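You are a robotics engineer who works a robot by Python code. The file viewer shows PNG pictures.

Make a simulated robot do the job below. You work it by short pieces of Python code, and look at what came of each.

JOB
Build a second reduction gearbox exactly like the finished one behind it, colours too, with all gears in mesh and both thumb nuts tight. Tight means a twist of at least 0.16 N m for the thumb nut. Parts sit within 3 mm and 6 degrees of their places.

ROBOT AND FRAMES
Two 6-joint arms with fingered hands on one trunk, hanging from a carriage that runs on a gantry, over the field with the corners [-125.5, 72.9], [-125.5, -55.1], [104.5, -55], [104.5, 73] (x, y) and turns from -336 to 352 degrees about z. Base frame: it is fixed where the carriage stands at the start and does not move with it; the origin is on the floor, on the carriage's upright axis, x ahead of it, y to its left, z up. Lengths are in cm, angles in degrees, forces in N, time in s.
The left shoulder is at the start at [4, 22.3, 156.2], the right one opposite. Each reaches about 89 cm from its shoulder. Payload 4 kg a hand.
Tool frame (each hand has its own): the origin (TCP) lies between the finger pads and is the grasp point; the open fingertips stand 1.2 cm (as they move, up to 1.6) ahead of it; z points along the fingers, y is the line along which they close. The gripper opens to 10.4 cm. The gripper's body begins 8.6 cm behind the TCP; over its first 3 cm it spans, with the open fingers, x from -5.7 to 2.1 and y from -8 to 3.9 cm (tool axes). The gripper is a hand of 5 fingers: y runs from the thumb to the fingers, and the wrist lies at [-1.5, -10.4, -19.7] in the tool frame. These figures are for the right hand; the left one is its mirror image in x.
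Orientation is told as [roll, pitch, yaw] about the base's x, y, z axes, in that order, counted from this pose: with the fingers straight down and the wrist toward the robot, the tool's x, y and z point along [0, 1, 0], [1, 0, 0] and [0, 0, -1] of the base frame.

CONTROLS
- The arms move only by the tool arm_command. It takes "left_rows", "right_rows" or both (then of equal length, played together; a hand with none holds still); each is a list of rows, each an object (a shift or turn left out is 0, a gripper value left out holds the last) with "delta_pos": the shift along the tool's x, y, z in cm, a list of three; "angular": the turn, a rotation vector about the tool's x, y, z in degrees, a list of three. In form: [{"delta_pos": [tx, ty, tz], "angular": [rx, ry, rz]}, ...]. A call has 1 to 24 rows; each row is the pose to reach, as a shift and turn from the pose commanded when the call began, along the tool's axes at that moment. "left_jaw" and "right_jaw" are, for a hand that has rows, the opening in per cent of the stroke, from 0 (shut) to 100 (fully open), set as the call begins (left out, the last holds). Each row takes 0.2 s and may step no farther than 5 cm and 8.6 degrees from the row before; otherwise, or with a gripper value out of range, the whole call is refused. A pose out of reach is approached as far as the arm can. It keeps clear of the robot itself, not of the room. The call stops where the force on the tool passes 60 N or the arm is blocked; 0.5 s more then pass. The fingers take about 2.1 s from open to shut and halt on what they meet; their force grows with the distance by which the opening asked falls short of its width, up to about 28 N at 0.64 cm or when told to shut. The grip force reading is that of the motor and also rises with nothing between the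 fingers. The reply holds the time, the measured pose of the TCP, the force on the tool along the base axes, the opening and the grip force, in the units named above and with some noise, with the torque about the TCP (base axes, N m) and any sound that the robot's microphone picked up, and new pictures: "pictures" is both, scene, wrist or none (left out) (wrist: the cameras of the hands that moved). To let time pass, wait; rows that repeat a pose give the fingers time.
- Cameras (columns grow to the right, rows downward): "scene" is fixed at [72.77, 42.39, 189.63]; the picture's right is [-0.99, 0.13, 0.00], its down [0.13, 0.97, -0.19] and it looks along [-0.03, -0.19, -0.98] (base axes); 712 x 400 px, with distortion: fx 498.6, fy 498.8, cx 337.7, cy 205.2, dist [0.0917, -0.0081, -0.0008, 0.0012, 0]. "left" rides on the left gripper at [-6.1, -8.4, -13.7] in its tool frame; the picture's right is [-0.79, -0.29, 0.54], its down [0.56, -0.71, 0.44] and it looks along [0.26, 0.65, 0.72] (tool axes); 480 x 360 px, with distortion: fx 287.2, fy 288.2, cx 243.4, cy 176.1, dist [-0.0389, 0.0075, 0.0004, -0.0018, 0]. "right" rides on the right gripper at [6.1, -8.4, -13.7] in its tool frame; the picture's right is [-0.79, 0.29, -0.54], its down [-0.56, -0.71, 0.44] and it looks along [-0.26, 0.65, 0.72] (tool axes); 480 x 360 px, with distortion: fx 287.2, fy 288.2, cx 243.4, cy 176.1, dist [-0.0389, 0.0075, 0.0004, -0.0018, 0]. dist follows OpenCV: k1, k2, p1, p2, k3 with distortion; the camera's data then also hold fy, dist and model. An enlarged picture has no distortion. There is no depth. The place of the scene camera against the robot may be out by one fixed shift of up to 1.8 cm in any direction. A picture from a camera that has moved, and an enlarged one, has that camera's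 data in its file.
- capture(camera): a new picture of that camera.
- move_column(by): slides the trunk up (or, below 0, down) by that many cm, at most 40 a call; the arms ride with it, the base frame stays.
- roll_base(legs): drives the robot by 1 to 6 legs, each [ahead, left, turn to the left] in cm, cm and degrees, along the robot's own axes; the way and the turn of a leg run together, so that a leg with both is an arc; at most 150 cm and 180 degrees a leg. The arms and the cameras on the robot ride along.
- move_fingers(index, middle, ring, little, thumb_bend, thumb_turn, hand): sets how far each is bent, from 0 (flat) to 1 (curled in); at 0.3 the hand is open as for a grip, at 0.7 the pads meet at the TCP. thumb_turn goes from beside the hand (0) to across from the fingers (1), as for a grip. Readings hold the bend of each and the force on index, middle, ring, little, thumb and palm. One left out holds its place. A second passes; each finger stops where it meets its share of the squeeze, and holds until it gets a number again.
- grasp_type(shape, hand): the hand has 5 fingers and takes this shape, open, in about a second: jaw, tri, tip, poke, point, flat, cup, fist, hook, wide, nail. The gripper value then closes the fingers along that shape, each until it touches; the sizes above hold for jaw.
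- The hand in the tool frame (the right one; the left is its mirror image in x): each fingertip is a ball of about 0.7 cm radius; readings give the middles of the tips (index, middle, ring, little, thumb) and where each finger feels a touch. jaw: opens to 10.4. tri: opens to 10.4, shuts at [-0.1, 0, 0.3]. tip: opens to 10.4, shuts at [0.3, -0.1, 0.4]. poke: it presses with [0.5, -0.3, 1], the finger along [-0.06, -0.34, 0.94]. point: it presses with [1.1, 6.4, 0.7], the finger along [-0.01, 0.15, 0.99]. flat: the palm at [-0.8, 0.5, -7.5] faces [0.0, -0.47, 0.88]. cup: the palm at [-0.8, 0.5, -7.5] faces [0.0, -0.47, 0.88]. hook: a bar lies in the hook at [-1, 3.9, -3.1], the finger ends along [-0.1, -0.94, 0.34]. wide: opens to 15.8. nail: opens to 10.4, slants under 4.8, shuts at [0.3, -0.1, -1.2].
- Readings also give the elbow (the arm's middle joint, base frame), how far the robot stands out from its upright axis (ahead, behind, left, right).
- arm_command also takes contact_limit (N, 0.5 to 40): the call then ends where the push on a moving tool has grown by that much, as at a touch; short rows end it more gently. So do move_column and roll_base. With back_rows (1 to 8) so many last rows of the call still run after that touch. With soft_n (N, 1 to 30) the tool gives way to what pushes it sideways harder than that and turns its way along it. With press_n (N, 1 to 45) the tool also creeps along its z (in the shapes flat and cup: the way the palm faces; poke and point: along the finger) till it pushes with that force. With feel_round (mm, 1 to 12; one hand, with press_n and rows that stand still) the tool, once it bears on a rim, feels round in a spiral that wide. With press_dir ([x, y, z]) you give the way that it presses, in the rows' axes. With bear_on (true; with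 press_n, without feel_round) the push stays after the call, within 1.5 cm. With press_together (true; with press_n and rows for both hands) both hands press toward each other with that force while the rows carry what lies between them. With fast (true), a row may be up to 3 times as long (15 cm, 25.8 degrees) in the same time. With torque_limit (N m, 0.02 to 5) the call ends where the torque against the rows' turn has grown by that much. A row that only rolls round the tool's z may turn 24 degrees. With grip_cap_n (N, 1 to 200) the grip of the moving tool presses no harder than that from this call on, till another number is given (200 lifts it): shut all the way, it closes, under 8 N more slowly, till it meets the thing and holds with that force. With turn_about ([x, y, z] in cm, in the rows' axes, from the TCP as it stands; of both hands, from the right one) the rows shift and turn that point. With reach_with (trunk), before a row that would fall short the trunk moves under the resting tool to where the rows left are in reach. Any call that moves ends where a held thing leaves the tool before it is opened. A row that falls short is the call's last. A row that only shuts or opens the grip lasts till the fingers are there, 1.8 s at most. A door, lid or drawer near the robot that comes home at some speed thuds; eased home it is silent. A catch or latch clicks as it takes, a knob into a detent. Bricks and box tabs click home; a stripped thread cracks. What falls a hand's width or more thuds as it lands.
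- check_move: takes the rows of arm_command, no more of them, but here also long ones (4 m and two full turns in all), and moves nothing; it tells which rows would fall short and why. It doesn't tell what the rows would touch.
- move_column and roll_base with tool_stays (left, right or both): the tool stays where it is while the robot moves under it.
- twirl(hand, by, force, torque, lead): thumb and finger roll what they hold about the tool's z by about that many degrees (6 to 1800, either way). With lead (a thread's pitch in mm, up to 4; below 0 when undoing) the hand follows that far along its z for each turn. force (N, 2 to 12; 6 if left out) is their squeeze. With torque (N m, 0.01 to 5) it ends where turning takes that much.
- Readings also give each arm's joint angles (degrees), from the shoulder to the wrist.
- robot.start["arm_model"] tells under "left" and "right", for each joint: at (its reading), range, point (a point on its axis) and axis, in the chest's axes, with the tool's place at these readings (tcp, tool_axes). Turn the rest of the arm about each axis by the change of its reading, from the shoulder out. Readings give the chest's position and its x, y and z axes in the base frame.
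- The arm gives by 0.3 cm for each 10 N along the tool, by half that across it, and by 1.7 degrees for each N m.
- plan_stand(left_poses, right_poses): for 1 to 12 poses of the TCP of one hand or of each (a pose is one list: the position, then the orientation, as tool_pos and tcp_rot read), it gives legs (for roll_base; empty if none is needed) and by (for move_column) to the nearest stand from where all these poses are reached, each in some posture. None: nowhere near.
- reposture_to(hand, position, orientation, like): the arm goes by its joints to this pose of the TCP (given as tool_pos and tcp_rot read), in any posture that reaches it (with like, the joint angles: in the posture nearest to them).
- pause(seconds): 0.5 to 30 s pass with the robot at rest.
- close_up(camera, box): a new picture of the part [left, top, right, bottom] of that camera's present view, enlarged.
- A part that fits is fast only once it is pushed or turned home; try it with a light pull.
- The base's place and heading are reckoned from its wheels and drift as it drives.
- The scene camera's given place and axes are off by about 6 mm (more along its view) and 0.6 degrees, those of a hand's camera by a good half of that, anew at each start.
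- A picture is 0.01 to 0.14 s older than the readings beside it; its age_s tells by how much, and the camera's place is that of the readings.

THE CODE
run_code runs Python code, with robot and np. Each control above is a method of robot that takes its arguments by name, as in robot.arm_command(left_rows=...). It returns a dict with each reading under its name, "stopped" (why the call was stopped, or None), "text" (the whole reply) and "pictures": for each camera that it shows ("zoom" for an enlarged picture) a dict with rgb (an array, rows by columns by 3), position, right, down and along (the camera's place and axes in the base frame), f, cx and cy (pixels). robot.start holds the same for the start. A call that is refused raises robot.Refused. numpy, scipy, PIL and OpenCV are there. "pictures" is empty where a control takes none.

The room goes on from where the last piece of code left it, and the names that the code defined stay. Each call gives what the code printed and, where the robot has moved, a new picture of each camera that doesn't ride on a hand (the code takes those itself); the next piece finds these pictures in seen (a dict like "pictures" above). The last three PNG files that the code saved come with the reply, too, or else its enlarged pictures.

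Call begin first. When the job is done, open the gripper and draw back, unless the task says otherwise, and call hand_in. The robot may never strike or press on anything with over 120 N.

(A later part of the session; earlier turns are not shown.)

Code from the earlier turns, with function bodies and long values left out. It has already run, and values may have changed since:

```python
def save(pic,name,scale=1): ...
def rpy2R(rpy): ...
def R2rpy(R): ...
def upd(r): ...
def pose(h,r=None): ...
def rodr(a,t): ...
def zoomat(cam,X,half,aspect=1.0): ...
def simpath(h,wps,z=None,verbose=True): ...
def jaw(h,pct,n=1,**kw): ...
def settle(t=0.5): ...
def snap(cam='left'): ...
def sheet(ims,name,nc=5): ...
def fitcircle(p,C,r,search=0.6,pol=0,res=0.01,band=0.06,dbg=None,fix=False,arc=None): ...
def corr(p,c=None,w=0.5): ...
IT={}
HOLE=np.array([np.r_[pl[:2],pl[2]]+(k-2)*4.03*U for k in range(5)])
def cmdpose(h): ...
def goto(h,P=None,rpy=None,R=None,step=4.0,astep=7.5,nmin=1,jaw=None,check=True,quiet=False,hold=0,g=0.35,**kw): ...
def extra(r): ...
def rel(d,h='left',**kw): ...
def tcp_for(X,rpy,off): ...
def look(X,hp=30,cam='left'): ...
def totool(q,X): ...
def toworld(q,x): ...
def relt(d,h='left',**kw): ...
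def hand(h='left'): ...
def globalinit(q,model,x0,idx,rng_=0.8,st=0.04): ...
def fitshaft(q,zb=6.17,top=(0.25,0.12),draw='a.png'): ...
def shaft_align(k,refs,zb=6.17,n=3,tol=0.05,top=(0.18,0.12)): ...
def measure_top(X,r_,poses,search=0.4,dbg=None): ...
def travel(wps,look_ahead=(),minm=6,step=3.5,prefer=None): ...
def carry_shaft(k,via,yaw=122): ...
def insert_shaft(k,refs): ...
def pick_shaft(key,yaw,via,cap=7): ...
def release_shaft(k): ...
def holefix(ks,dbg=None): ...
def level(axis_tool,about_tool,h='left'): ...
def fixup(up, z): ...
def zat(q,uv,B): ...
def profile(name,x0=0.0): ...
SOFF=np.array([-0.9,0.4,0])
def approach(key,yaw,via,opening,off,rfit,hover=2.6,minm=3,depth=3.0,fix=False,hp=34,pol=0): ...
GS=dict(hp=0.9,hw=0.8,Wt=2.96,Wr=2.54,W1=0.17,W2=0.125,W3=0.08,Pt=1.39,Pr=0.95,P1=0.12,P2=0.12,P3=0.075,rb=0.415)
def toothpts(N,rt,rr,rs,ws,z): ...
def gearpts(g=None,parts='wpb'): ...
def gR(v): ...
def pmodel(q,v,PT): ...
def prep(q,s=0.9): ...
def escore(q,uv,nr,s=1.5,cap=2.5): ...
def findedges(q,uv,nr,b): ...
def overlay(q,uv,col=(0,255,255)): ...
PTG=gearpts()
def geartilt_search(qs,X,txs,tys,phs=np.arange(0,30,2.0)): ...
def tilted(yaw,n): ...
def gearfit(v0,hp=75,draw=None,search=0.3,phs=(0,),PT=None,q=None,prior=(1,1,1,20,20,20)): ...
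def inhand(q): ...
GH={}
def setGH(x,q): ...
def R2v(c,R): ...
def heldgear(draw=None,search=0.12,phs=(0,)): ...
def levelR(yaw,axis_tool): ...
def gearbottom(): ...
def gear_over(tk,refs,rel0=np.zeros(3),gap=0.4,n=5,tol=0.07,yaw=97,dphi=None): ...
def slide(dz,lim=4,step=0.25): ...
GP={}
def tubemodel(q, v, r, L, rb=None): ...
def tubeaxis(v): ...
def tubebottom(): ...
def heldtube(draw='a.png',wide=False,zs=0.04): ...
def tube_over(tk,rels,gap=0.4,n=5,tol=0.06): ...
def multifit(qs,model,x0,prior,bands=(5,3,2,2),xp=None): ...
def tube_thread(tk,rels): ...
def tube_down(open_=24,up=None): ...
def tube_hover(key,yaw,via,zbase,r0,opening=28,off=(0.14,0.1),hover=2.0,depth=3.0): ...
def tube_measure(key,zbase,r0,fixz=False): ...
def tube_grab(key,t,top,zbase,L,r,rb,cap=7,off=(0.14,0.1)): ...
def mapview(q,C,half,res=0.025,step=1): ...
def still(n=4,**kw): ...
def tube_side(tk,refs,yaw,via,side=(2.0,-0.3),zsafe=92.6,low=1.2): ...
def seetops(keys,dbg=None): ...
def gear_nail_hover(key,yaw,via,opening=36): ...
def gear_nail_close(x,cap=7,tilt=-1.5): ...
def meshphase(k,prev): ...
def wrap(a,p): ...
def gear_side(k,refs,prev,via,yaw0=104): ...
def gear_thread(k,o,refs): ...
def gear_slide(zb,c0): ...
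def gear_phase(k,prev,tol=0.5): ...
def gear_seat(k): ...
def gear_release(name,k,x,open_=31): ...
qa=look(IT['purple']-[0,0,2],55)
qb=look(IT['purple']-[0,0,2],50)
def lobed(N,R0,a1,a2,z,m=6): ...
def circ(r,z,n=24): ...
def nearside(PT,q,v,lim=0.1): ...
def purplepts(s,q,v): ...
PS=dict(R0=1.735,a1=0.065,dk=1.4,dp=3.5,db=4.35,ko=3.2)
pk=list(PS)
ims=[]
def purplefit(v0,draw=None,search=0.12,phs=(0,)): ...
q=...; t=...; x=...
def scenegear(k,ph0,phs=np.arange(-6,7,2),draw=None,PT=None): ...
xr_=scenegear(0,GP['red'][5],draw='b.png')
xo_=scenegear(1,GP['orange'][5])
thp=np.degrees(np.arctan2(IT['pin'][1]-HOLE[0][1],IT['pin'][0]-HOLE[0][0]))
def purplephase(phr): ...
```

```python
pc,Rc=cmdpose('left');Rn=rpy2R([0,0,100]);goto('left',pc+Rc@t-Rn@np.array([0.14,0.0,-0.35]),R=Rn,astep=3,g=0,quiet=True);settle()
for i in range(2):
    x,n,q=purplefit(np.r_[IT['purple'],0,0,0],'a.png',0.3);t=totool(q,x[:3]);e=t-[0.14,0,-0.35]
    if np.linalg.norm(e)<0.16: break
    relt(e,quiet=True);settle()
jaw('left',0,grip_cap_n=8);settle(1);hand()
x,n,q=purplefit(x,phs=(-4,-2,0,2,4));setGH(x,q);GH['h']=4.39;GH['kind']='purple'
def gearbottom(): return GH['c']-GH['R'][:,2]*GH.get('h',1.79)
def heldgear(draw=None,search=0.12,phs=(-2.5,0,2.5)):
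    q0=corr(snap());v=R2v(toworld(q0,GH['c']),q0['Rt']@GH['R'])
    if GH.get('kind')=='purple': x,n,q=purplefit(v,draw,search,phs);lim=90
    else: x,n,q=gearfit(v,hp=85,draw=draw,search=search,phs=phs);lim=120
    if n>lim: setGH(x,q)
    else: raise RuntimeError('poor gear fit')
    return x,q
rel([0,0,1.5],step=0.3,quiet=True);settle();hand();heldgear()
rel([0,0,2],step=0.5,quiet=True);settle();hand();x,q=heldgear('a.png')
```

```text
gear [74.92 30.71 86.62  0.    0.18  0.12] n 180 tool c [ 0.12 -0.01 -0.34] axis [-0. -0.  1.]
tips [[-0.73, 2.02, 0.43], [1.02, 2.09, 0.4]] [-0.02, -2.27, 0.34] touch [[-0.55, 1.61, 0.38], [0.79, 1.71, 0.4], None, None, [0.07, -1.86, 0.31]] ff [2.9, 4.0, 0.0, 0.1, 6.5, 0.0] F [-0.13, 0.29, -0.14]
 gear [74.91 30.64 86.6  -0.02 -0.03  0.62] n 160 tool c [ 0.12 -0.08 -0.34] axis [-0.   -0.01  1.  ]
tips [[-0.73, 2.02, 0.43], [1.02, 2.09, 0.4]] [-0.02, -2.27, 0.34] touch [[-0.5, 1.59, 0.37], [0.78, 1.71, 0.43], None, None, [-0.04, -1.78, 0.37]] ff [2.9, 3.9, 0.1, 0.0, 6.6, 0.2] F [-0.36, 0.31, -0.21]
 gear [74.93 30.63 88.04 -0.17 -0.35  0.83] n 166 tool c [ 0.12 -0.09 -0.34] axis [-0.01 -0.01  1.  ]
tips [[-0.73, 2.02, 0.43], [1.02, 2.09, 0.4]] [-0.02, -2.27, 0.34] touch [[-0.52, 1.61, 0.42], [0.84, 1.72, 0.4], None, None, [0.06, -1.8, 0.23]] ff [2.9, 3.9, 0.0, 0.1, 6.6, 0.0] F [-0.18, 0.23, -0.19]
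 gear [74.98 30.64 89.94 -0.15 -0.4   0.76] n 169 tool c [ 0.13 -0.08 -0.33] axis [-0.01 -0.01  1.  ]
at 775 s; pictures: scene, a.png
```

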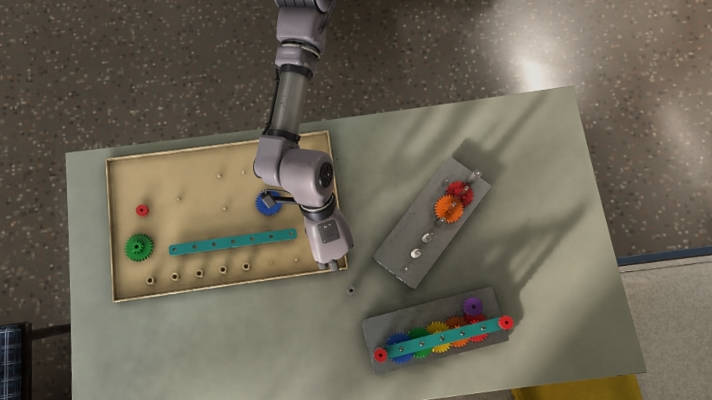

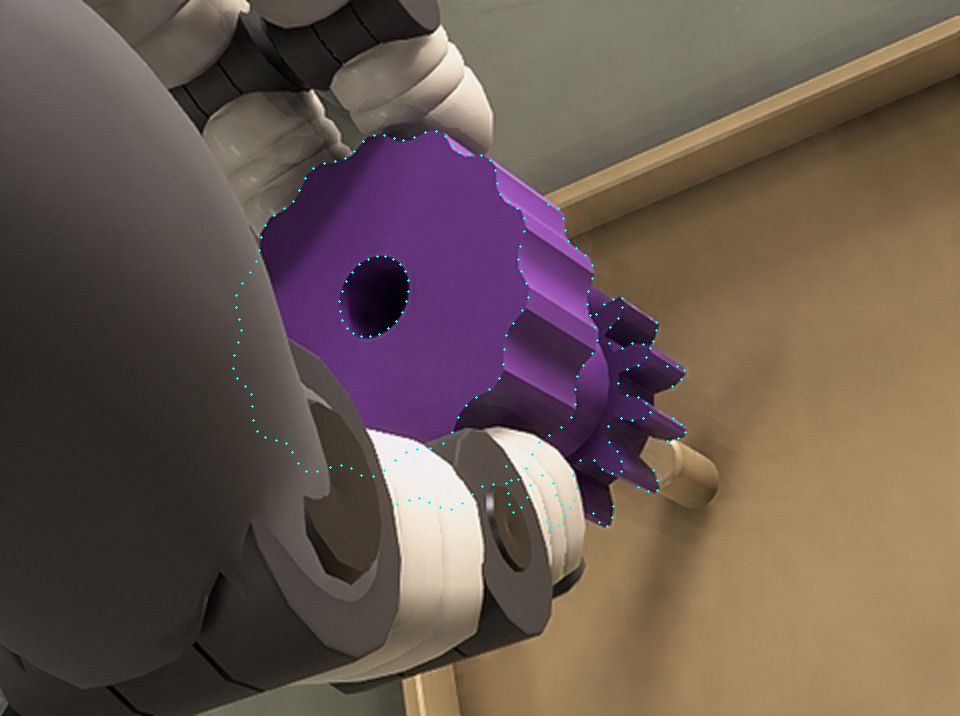

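```python
import inspect
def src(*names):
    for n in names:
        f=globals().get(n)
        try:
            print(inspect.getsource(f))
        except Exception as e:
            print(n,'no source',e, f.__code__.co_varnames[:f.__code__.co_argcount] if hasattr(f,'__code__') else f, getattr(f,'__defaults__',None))
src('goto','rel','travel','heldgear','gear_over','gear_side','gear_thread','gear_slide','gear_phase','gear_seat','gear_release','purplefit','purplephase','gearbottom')
print(GH, GP)
print(hand())
```

```text
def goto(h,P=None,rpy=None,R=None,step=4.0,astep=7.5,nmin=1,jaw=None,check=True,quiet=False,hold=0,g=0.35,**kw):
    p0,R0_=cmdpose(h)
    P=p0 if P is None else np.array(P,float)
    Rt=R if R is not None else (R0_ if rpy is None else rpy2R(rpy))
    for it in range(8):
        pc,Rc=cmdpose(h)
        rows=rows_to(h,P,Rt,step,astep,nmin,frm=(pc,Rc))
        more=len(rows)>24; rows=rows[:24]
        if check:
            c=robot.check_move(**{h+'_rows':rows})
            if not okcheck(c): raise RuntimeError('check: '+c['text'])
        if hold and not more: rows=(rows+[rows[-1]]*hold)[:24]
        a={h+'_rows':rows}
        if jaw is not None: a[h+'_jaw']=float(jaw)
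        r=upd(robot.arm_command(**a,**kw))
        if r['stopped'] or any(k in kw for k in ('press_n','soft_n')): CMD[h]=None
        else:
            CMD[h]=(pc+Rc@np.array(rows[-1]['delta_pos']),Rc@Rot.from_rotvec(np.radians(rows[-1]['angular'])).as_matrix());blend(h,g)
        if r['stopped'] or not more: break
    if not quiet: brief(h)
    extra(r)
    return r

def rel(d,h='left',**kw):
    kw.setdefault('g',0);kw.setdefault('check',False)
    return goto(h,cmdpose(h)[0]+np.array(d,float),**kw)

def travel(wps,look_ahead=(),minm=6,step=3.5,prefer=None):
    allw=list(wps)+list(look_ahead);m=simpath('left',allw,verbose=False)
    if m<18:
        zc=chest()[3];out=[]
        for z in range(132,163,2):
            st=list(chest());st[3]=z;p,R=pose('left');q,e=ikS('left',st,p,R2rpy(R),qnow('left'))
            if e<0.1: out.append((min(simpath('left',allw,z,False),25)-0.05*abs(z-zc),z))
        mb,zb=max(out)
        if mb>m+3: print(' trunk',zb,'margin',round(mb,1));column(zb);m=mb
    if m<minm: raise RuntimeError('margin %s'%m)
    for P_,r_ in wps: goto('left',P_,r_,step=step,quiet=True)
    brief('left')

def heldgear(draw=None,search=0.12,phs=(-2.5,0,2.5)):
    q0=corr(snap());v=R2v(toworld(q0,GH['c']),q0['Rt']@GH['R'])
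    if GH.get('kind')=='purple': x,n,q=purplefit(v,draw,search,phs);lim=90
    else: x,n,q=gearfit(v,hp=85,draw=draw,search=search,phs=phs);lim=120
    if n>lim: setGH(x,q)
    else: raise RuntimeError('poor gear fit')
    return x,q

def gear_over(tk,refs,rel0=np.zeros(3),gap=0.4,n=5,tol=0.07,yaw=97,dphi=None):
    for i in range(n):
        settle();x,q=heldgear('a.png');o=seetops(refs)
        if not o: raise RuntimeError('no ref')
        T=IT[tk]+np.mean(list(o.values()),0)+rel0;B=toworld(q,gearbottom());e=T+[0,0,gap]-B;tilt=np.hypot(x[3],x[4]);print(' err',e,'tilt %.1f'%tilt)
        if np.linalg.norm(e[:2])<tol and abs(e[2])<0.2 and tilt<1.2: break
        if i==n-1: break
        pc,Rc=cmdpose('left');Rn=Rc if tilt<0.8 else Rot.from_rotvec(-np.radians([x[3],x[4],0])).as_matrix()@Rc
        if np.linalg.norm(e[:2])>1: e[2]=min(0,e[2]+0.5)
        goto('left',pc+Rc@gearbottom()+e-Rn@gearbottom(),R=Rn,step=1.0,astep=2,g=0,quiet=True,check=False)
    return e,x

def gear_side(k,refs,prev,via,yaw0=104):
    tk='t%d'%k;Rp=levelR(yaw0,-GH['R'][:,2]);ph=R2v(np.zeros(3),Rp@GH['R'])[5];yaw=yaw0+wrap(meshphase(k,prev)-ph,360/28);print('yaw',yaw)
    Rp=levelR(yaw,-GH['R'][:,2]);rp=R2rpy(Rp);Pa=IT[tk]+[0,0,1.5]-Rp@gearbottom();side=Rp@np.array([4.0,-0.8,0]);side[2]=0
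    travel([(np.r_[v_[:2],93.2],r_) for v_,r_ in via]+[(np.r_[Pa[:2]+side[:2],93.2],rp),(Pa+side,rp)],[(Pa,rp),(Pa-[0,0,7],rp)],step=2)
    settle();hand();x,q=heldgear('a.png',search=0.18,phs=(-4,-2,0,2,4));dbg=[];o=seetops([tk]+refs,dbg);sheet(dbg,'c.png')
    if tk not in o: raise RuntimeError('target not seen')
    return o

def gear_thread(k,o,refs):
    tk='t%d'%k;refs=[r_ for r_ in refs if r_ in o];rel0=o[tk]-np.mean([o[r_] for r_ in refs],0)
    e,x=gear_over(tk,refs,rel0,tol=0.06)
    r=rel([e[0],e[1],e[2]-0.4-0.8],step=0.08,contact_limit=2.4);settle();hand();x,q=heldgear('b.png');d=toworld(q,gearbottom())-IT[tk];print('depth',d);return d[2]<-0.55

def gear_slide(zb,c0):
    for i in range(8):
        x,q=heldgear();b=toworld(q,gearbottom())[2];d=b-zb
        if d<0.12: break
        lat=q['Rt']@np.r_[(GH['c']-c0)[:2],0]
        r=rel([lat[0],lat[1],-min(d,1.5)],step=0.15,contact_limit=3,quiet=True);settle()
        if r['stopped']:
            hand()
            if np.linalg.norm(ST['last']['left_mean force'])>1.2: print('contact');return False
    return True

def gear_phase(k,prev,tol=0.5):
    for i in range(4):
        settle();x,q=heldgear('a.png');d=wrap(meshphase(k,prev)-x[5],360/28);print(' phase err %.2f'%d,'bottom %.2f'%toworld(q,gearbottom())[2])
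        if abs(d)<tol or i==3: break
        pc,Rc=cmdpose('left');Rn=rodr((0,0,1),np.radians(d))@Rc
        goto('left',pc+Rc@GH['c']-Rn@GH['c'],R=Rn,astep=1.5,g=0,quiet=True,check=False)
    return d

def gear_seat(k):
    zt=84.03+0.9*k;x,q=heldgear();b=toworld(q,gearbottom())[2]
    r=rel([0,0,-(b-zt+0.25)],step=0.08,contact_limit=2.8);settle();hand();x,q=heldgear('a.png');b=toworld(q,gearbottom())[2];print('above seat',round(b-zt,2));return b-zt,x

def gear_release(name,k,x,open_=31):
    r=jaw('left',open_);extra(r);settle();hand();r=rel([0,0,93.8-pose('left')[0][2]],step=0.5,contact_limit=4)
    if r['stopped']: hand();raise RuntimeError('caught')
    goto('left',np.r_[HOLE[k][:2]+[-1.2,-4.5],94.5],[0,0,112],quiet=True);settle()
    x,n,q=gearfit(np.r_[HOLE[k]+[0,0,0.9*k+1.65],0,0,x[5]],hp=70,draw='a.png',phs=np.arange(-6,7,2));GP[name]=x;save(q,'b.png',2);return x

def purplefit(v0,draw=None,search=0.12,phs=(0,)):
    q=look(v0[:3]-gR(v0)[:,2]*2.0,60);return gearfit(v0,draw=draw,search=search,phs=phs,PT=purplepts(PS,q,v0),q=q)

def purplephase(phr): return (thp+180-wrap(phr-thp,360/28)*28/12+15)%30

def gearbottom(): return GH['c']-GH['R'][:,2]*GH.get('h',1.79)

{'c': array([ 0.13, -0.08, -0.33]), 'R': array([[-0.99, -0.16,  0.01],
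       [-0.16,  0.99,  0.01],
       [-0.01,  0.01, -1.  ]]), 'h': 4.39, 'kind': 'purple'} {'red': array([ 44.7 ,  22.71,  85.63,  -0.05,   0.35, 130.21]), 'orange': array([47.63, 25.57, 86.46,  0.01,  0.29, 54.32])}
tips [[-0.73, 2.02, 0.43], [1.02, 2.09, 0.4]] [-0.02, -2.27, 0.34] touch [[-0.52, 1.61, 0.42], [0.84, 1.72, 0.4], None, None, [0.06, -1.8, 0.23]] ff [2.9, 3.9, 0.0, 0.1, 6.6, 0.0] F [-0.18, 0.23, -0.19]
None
at 775 s; pictures: none, as the robot has not moved
```

```python
rel([0,0,96.5-pose('left')[0][2]],step=1.5);settle();hand()
x,q=heldgear('a.png')
yaw0=48;Rp=levelR(yaw0,-GH['R'][:,2]);ph=R2v(np.zeros(3),Rp@GH['R'])[5];yaw=yaw0+wrap(purplephase(GP['red'][5])-ph,30);print(yaw,purplephase(GP['red'][5]))
Rp=levelR(yaw,-GH['R'][:,2]);rp=R2rpy(Rp);Pa=IT['pin']+[0,0,3.4]-Rp@gearbottom();print(Pa,rp)
wps=[([62,22,96.5],[0,0,80]),(np.r_[Pa[:2],96.5],rp),(Pa,rp)];la=[(Pa-[0,0,7.4],rp)]
print(simpath('left',wps+la,verbose=True))
```

```text
left pos [74.96, 30.54, 96.71] rot [0.2, -0.2, 100.0] F [-0.3, 0.4, 0.2] w 3.0 g 7.8 ff [3.0, 3.9, 0.0, 0.0, 6.6, 0.1] stop None
tips [[-0.73, 2.02, 0.43], [1.02, 2.09, 0.4]] [-0.02, -2.27, 0.34] touch [[-0.5, 1.58, 0.41], [0.83, 1.68, 0.38], None, None, [0.03, -1.8, 0.24]] ff [3.0, 3.9, 0.1, 0.0, 6.6, 0.0] F [0.16, 0.19, 0.1]
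 gear [74.81 30.5  97.   -0.14 -0.55  0.89] n 166 tool c [ 0.13 -0.08 -0.33] axis [-0.01 -0.01  1.  ]
47.38667251818046 8.274060761642346
[47.6  19.79 95.3 ] [ 0.68 -0.48 47.38]
[62.  22.  96.5] [0, 0, 80] [-30.  57. 100.  28. -34.  40.] 0.01
[47.6  19.79 96.5 ] [ 0.68 -0.48 47.38] [-31.  75.  68. 135. -36. -78.] 0.02
[47.6  19.79 95.3 ] [ 0.68 -0.48 47.38] [-27.  72.  66. 129. -38. -76.] 0.0
[47.6  19.79 87.9 ] [ 0.68 -0.48 47.38] [ -5.  56.  46. 110. -49. -84.] 0.0
9.448092181921043
at 777 s; pictures: scene, a.png
```

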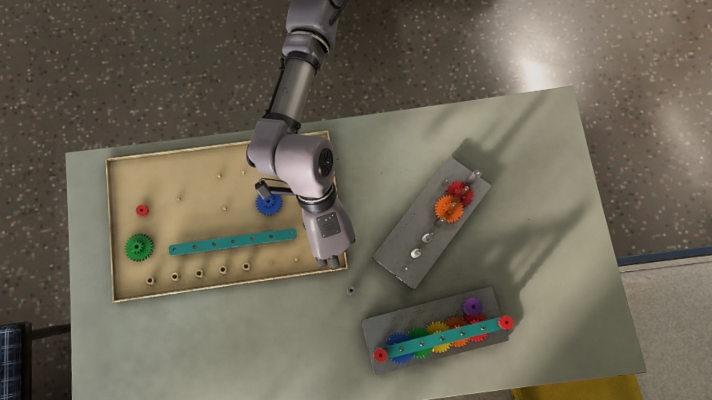

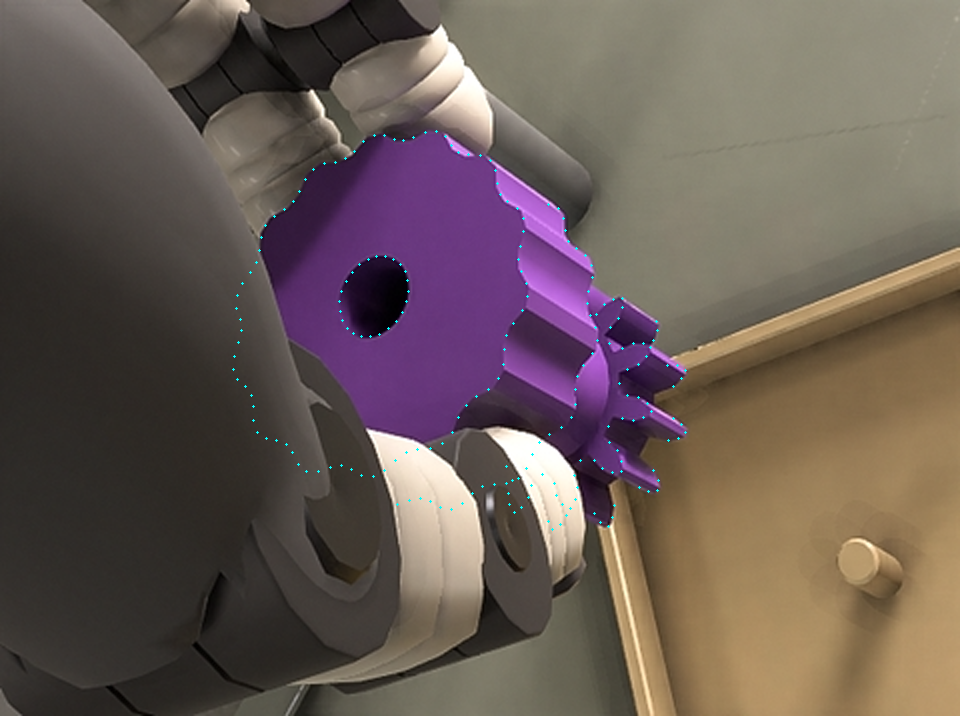

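```python
travel(wps,la,step=2.5);settle();hand()
x,q=heldgear('a.png');dbg=[];o=seetops(['pin','t0','stA','t1'],dbg);sheet(dbg,'c.png');print(o);save(snap(),'b.png',2)
```

```text
trunk 148 margin 17.2
left pos [47.69, 19.72, 95.27] rot [0.3, -0.5, 47.3] F [0.2, 0.5, -0.6] w 2.99 g 7.7 ff [2.6, 3.7, 0.1, 0.0, 6.2, 0.0] stop None
tips [[-0.69, 1.96, 0.3], [1.02, 2.09, 0.4]] [-0.02, -2.27, 0.34] touch [[-0.54, 1.52, 0.26], [0.92, 1.55, 0.37], None, None, [0.04, -1.84, 0.3]] ff [2.7, 3.8, 0.0, 0.0, 6.1, 0.0] F [0.19, 0.14, 0.03]
 gear [ 47.57  19.71  95.67  -0.12  -0.34 -51.84] n 156 tool c [ 0.16 -0.13 -0.33] axis [-0.01 -0.01  1.  ]
 tops {'pin': [0.06, -0.05], 'stA': [0.08, -0.09]}
{'pin': array([ 0.06, -0.05,  0.  ]), 'stA': array([ 0.08, -0.09,  0.  ])}
at 782 s; pictures: scene, a.png, c.png, b.png
```

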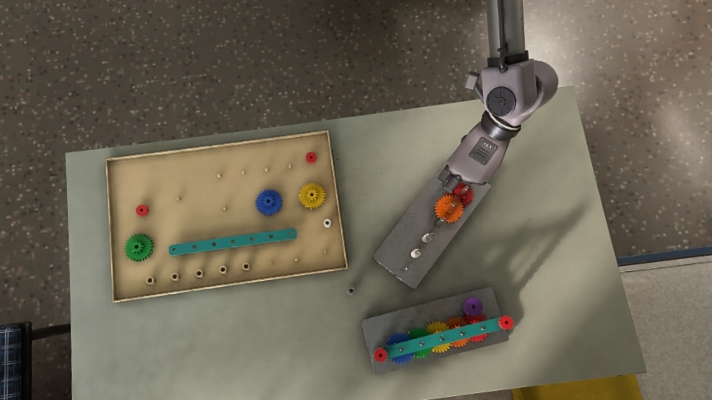

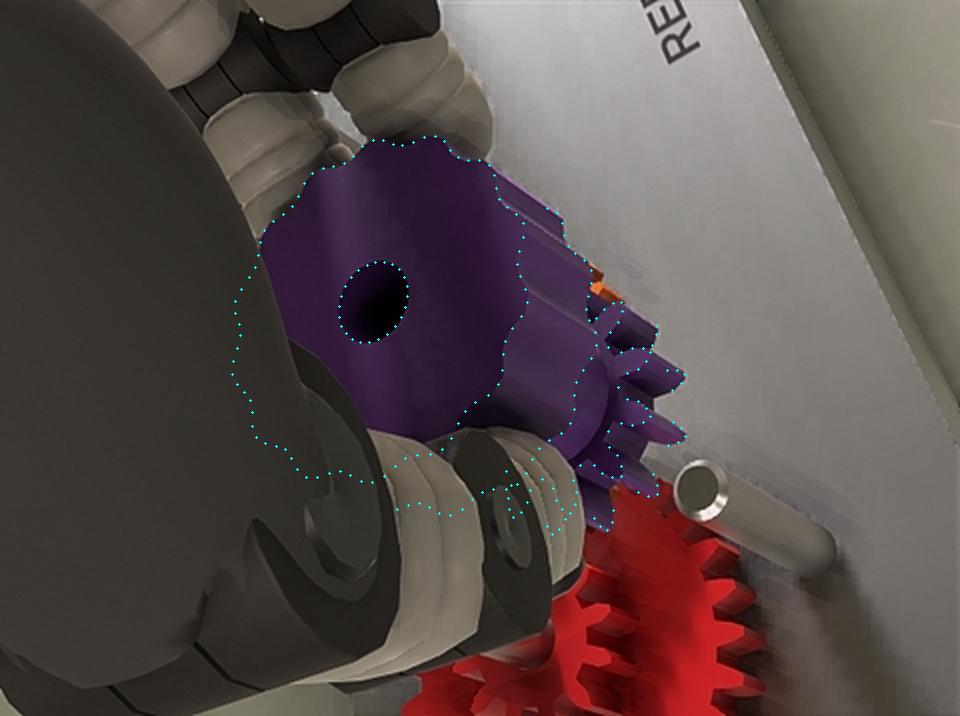

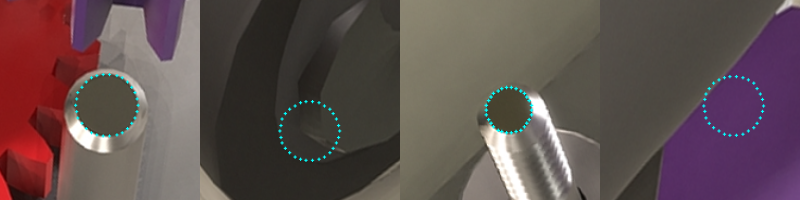

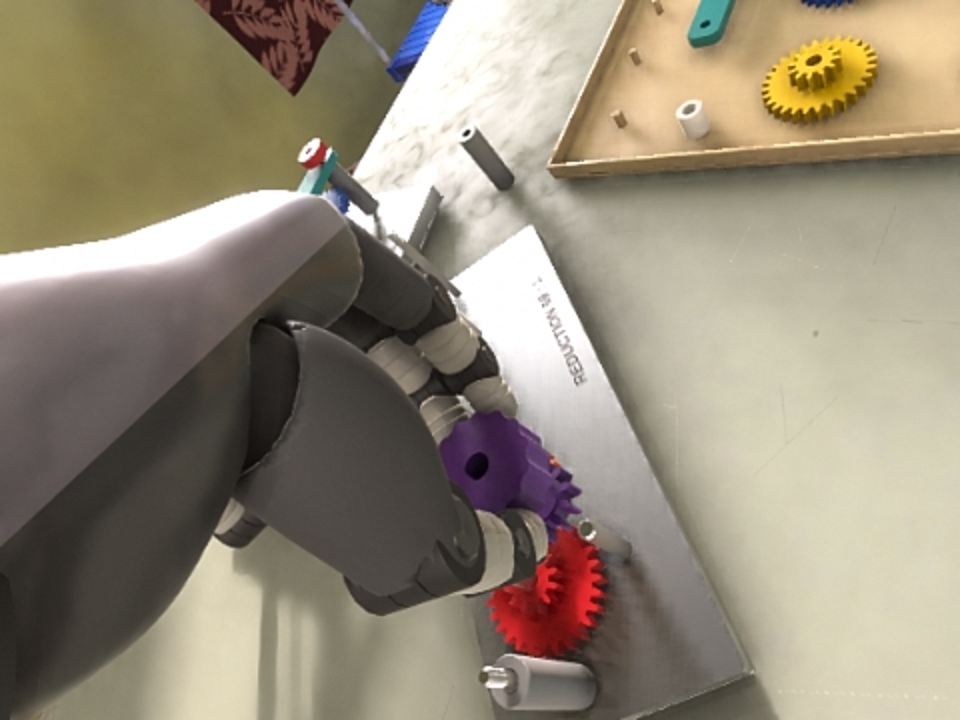

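```python
xr,n,q=gearfit(GP['red'],hp=70,draw='c.png',phs=np.arange(-6,7,2));print(xr,n)
rel0=o['pin']-o['stA']
e,x=gear_over('pin',['stA'],rel0,tol=0.06)
r=rel([e[0],e[1],e[2]-0.4-0.8],step=0.08,contact_limit=2.4);settle();hand();x,q=heldgear('b.png');d=toworld(q,gearbottom())-IT['pin'];print('depth',d)
```

```text
gear [ 44.73  22.61  85.68  -0.26   0.1  129.96] n 241 tool c [ 4.14 -0.02  9.69] axis [-0.01 -0.01  1.  ]
[ 44.73  22.61  85.68  -0.26   0.1  129.96] 241
 gear [ 47.57  19.72  95.66  -0.12  -0.27 -51.89] n 153 tool c [ 0.16 -0.12 -0.32] axis [-0.01 -0.01  1.  ]
 tops {'stA': [0.08, -0.09]}
 err [-0.07  0.06 -3.03] tilt 0.3
 gear [ 47.53  19.81  92.55  -0.11   0.17 -51.77] n 156 tool c [ 0.17 -0.12 -0.3 ] axis [-0.01 -0.01  1.  ]
 tops {'stA': [0.04, -0.1]}
 err [-0.04 -0.06  0.08] tilt 0.2
 gear [ 47.52  19.71  92.68   0.27   1.44 -51.24] n 154 tool c [ 0.14 -0.13 -0.32] axis [ 0.01 -0.02  1.  ]
 tops {'stA': [0.03, -0.06]}
 err [ 0.06  0.05 -0.05] tilt 1.5
 gear [ 47.49  19.79  92.54   0.58   0.74 -51.32] n 156 tool c [ 0.14 -0.11 -0.27] axis [ 0.03 -0.02  1.  ]
 tops {'stA': [0.02, -0.08]}
 err [ 0.03 -0.07  0.09] tilt 0.9
 gear [ 47.41  19.71  92.62  -0.13  -0.2  -51.54] n 163 tool c [ 0.14 -0.11 -0.27] axis [ 0.02 -0.02  1.  ]
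 tops {'stA': [0.02, -0.1]}
 err [0.04 0.05 0.01] tilt 0.2
left pos [47.54, 19.72, 91.03] rot [-1.7, -1.3, 47.3] F [0.1, 0.0, 0.8] w 2.86 g 8.6 ff [2.5, 4.5, 0.0, 0.1, 6.4, 0.0] stop None
tips [[-0.66, 2.02, 0.4], [1.02, 2.09, 0.4]] [-0.02, -2.27, 0.34] touch [[-0.5, 1.43, 0.42], [0.96, 1.52, 0.44], None, None, [0.07, -1.84, 0.37]] ff [2.4, 4.4, 0.1, 0.0, 6.7, 0.0] F [-0.02, 0.28, 0.05]
 gear [ 47.5   19.74  91.39   0.09   0.05 -51.3 ] n 158 tool c [ 0.13 -0.12 -0.28] axis [ 0.03 -0.02  1.  ]
depth [ 0.05 -0.07 -0.84]
at 792 s; pictures: scene, c.png, a.png, b.png
```

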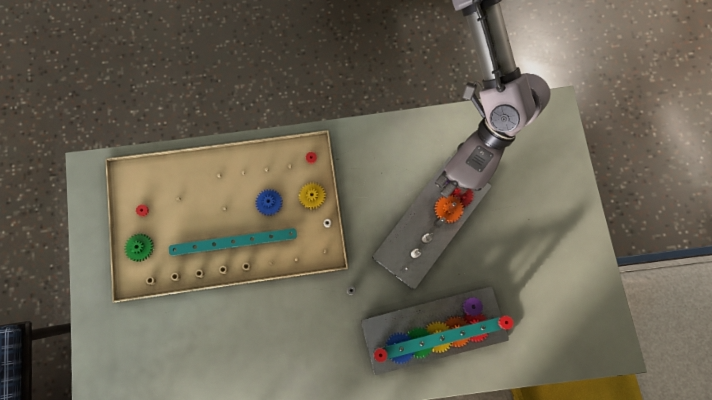

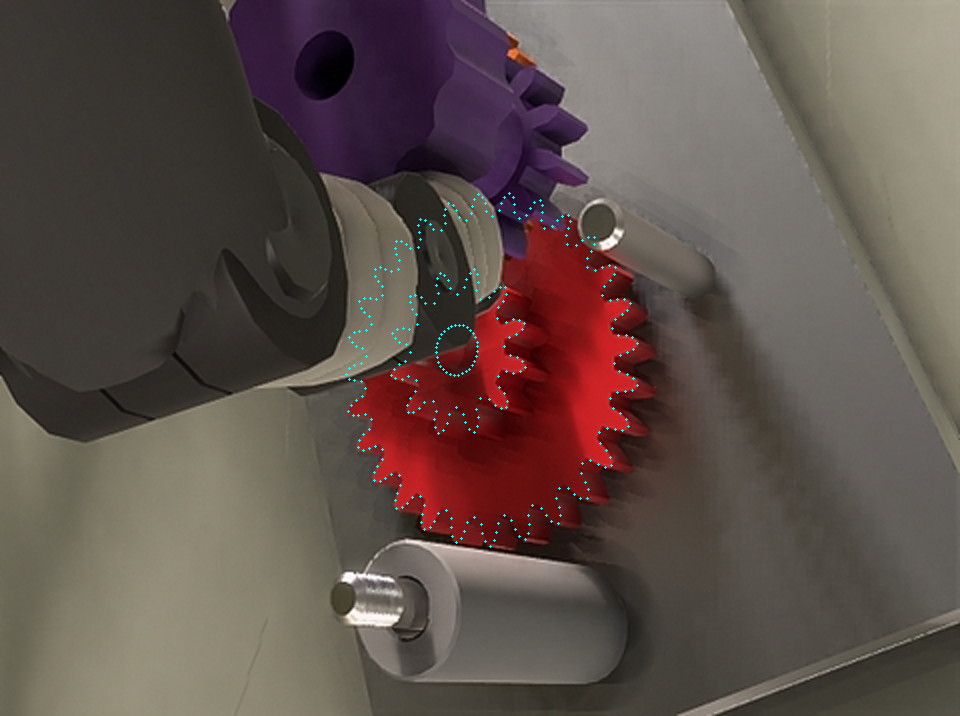

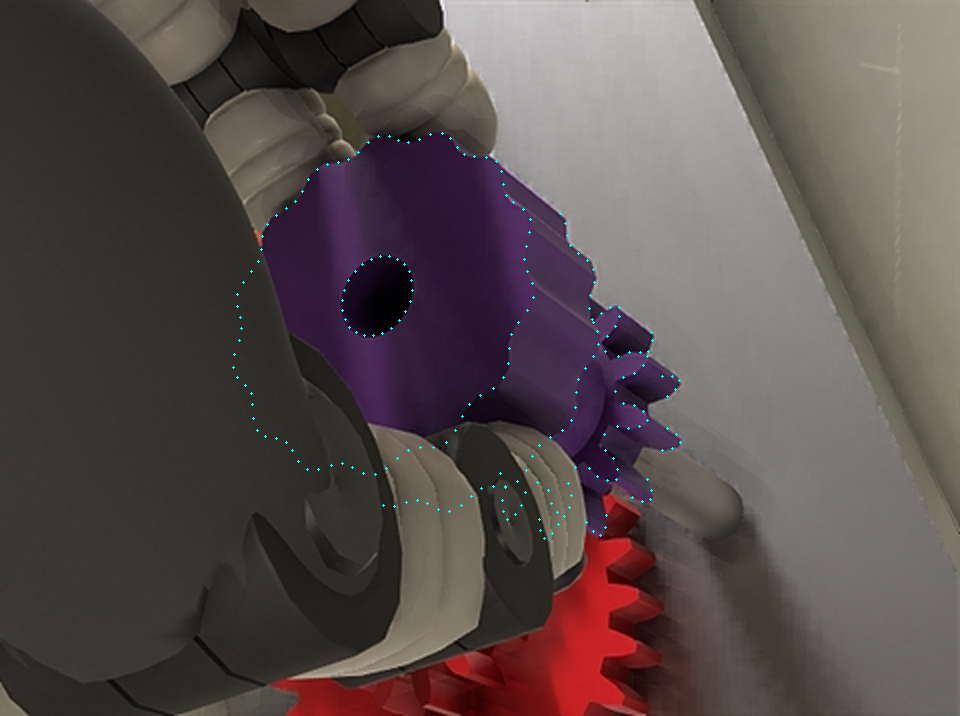

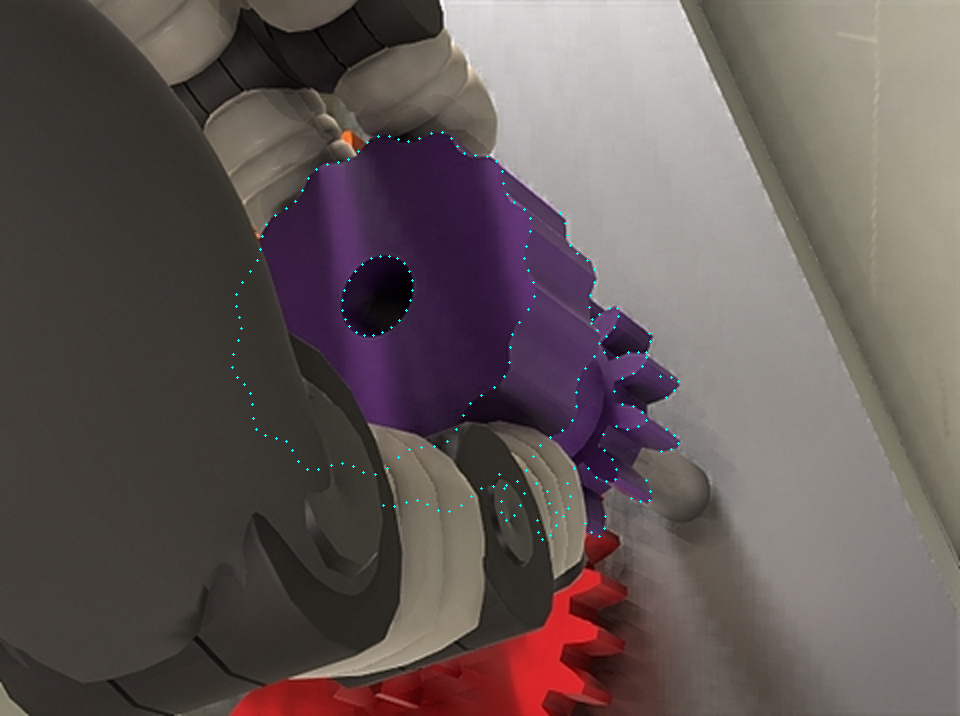

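```python
c0=GH['c'].copy();ok=gear_slide(85.2,c0);print(ok);settle();hand()
x,q=heldgear('a.png');print('phase err',wrap(purplephase(130.1)-x[5],30),purplephase(130.1),'bottom',toworld(q,gearbottom()));save(snap(),'b.png',2)
```

```text
gear [ 47.5   19.74  91.39   0.08   0.1  -51.23] n 150 tool c [ 0.13 -0.12 -0.29] axis [ 0.03 -0.02  1.  ]
 gear [ 47.4   19.76  90.02   0.18  -1.22 -52.25] n 153 tool c [ 0.18 -0.14 -0.3 ] axis [ 0.01 -0.01  1.  ]
 gear [ 47.44  19.76  89.67  -0.26  -1.62 -52.18] n 155 tool c [ 0.18 -0.15 -0.31] axis [ 0.   -0.01  1.  ]
True
tips [[-0.73, 2.03, 0.33], [1.02, 2.09, 0.4]] [-0.12, -2.3, 0.28] touch [[-0.49, 1.5, 0.27], [0.9, 1.59, 0.32], None, None, [0.01, -1.76, 0.3]] ff [2.9, 4.1, 0.0, 0.0, 6.3, 0.1] F [0.48, 0.1, 0.16]
 gear [ 47.47  19.73  89.63   0.23  -1.27 -50.58] n 160 tool c [ 0.14 -0.13 -0.28] axis [ 0.01 -0.    1.  ]
phase err -0.8808334384170848 8.539555252372537 bottom [47.56 19.75 85.24]
at 797 s; pictures: scene, a.png, b.png
```

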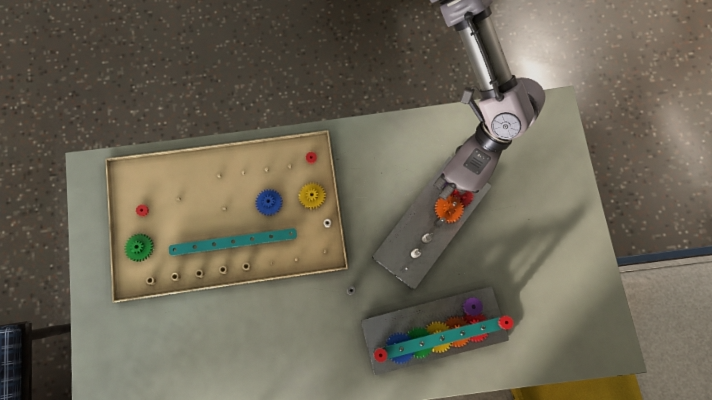

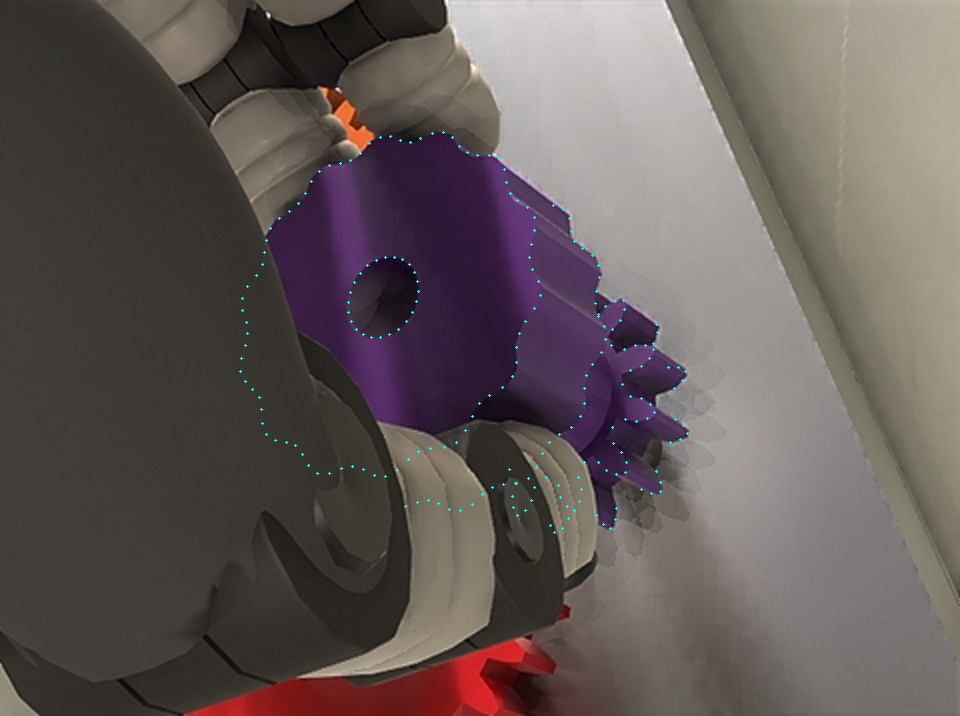

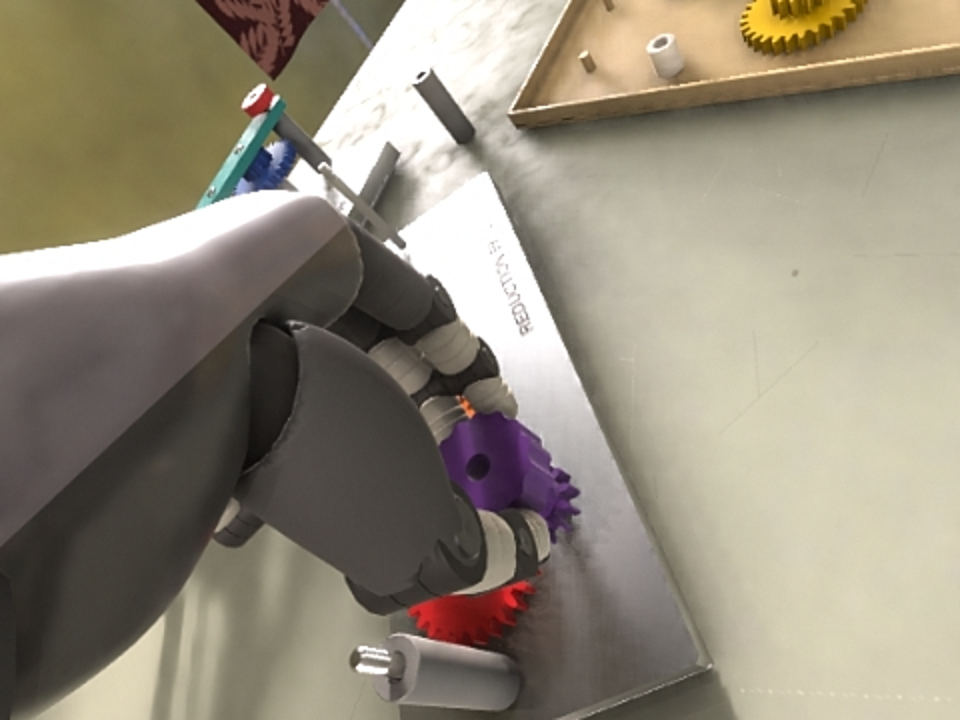

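```python
d,x=gear_seat(0);save(snap(),'b.png',2)
```

```text
gear [ 47.46  19.73  89.64   0.25  -1.24 -50.55] n 148 tool c [ 0.14 -0.13 -0.28] axis [ 0.01 -0.    1.  ]
left pos [47.52, 19.71, 88.29] rot [-1.5, -1.3, 47.4] F [-1.0, 1.4, 0.2] w 2.96 g 7.8 ff [2.2, 4.9, 0.0, 0.1, 6.6, 0.1] stop None
tips [[-0.73, 2.03, 0.33], [1.02, 2.09, 0.4]] [0.0, -2.32, 0.22] touch [[-0.49, 1.49, 0.28], [0.86, 1.59, 0.36], None, None, [0.07, -1.64, 0.3]] ff [2.2, 5.1, 0.0, 0.0, 6.6, 0.1] F [-1.46, 1.89, 0.62]
 gear [ 47.46  19.75  88.57   0.61  -0.31 -51.76] n 152 tool c [ 0.21 -0.14 -0.34] axis [ 0.03 -0.01  1.  ]
above seat 0.15
at 801 s; pictures: scene, a.png, b.png
```

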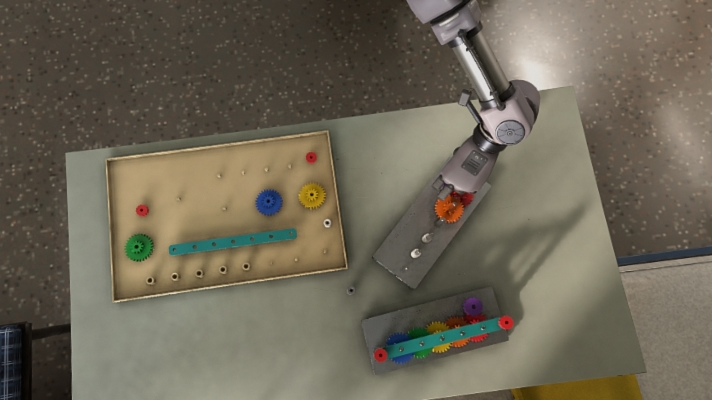

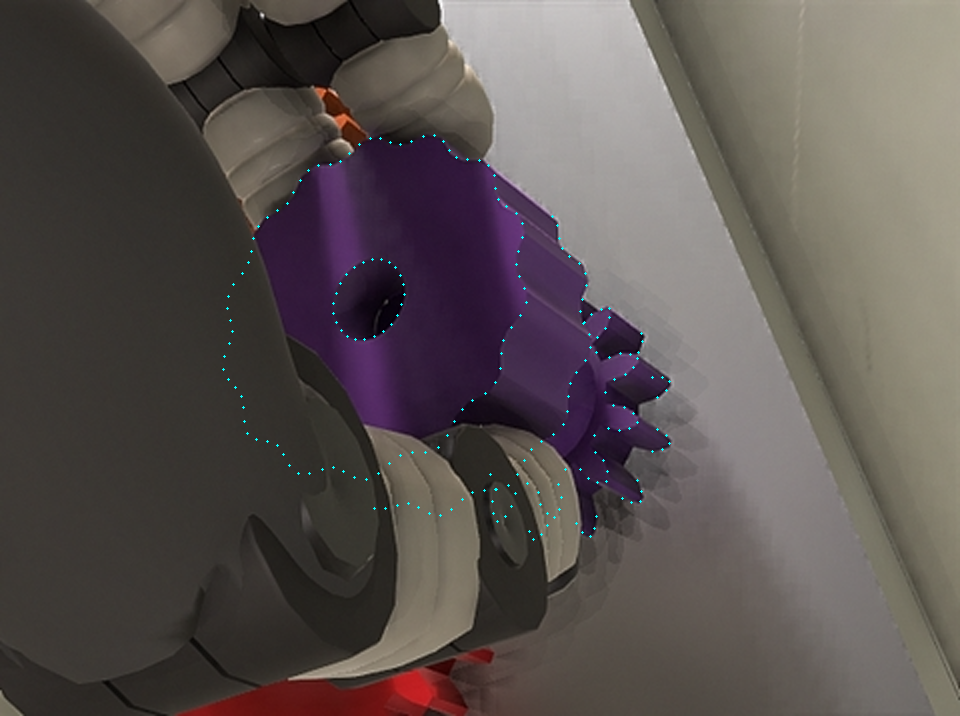

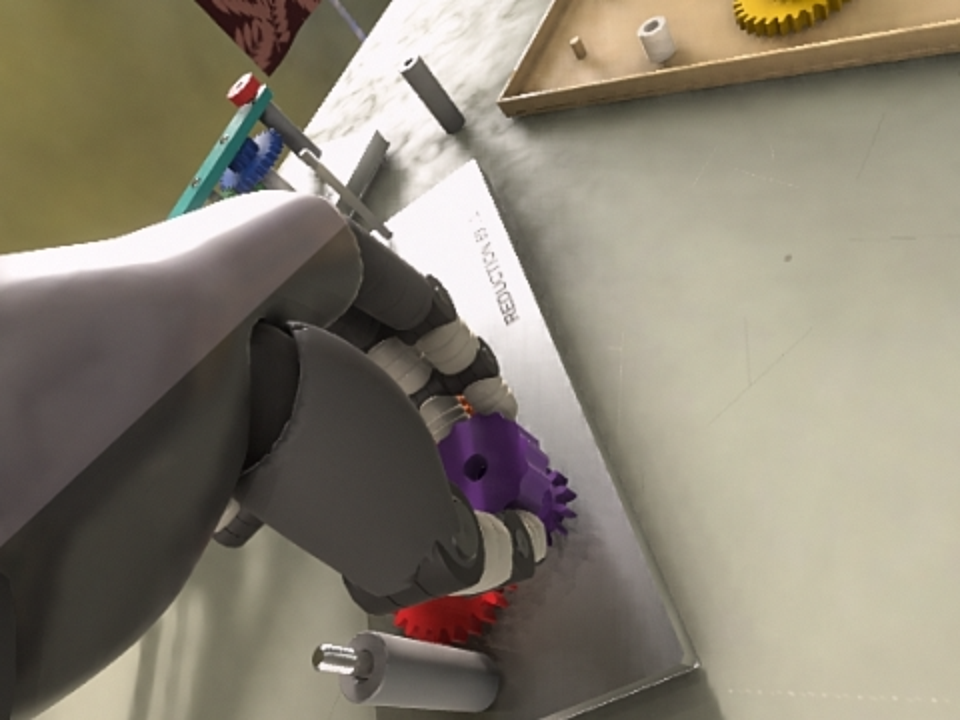

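```python
r=jaw('left',43);extra(r);settle();hand();r=rel([0,0,94.5-pose('left')[0][2]],step=0.5,contact_limit=4)
if r['stopped']: hand();raise RuntimeError('caught')
goto('left',[46.0,19.5,95.0],[0,0,75],quiet=True);settle()
xp,n,q=purplefit(np.r_[47.47,19.78,88.42,0,0,x[5]],'a.png',0.18,(-4,0,4));GP['purple']=xp
GH.pop('h');GH.pop('kind');save(snap(),'b.png',2)
print(scenegear(1,GP['orange'][5],draw='c.png'))
```

```text
tips [[-0.84, 2.87, 0.4], [1.02, 2.85, 0.37]] [0.04, -2.89, 0.28] touch None ff [0.1, 0.0, 0.1, 0.0, 0.0, 0.0] F [0.08, 0.04, -0.16]
left pos [47.89, 19.73, 94.54] rot [-1.7, -1.2, 47.4] F [-0.3, -0.8, 0.4] w 4.47 g 0.1 ff [0.0, 0.0, 0.1, 0.0, 0.1, 0.0] stop None
 gear [ 47.44  19.73  88.41   0.08   0.03 -51.5 ] n 195 tool c [-1.37  0.62  6.68] axis [-0. -0.  1.]
 gear [46.66 25.72 86.58  0.    0.   54.3 ] n 309 tool c [46.66 25.72 86.58] axis [ 0.  0. -1.]
[46.66 25.72 86.58  0.    0.   53.9 ]
at 808 s; pictures: scene, a.png, b.png, c.png
```

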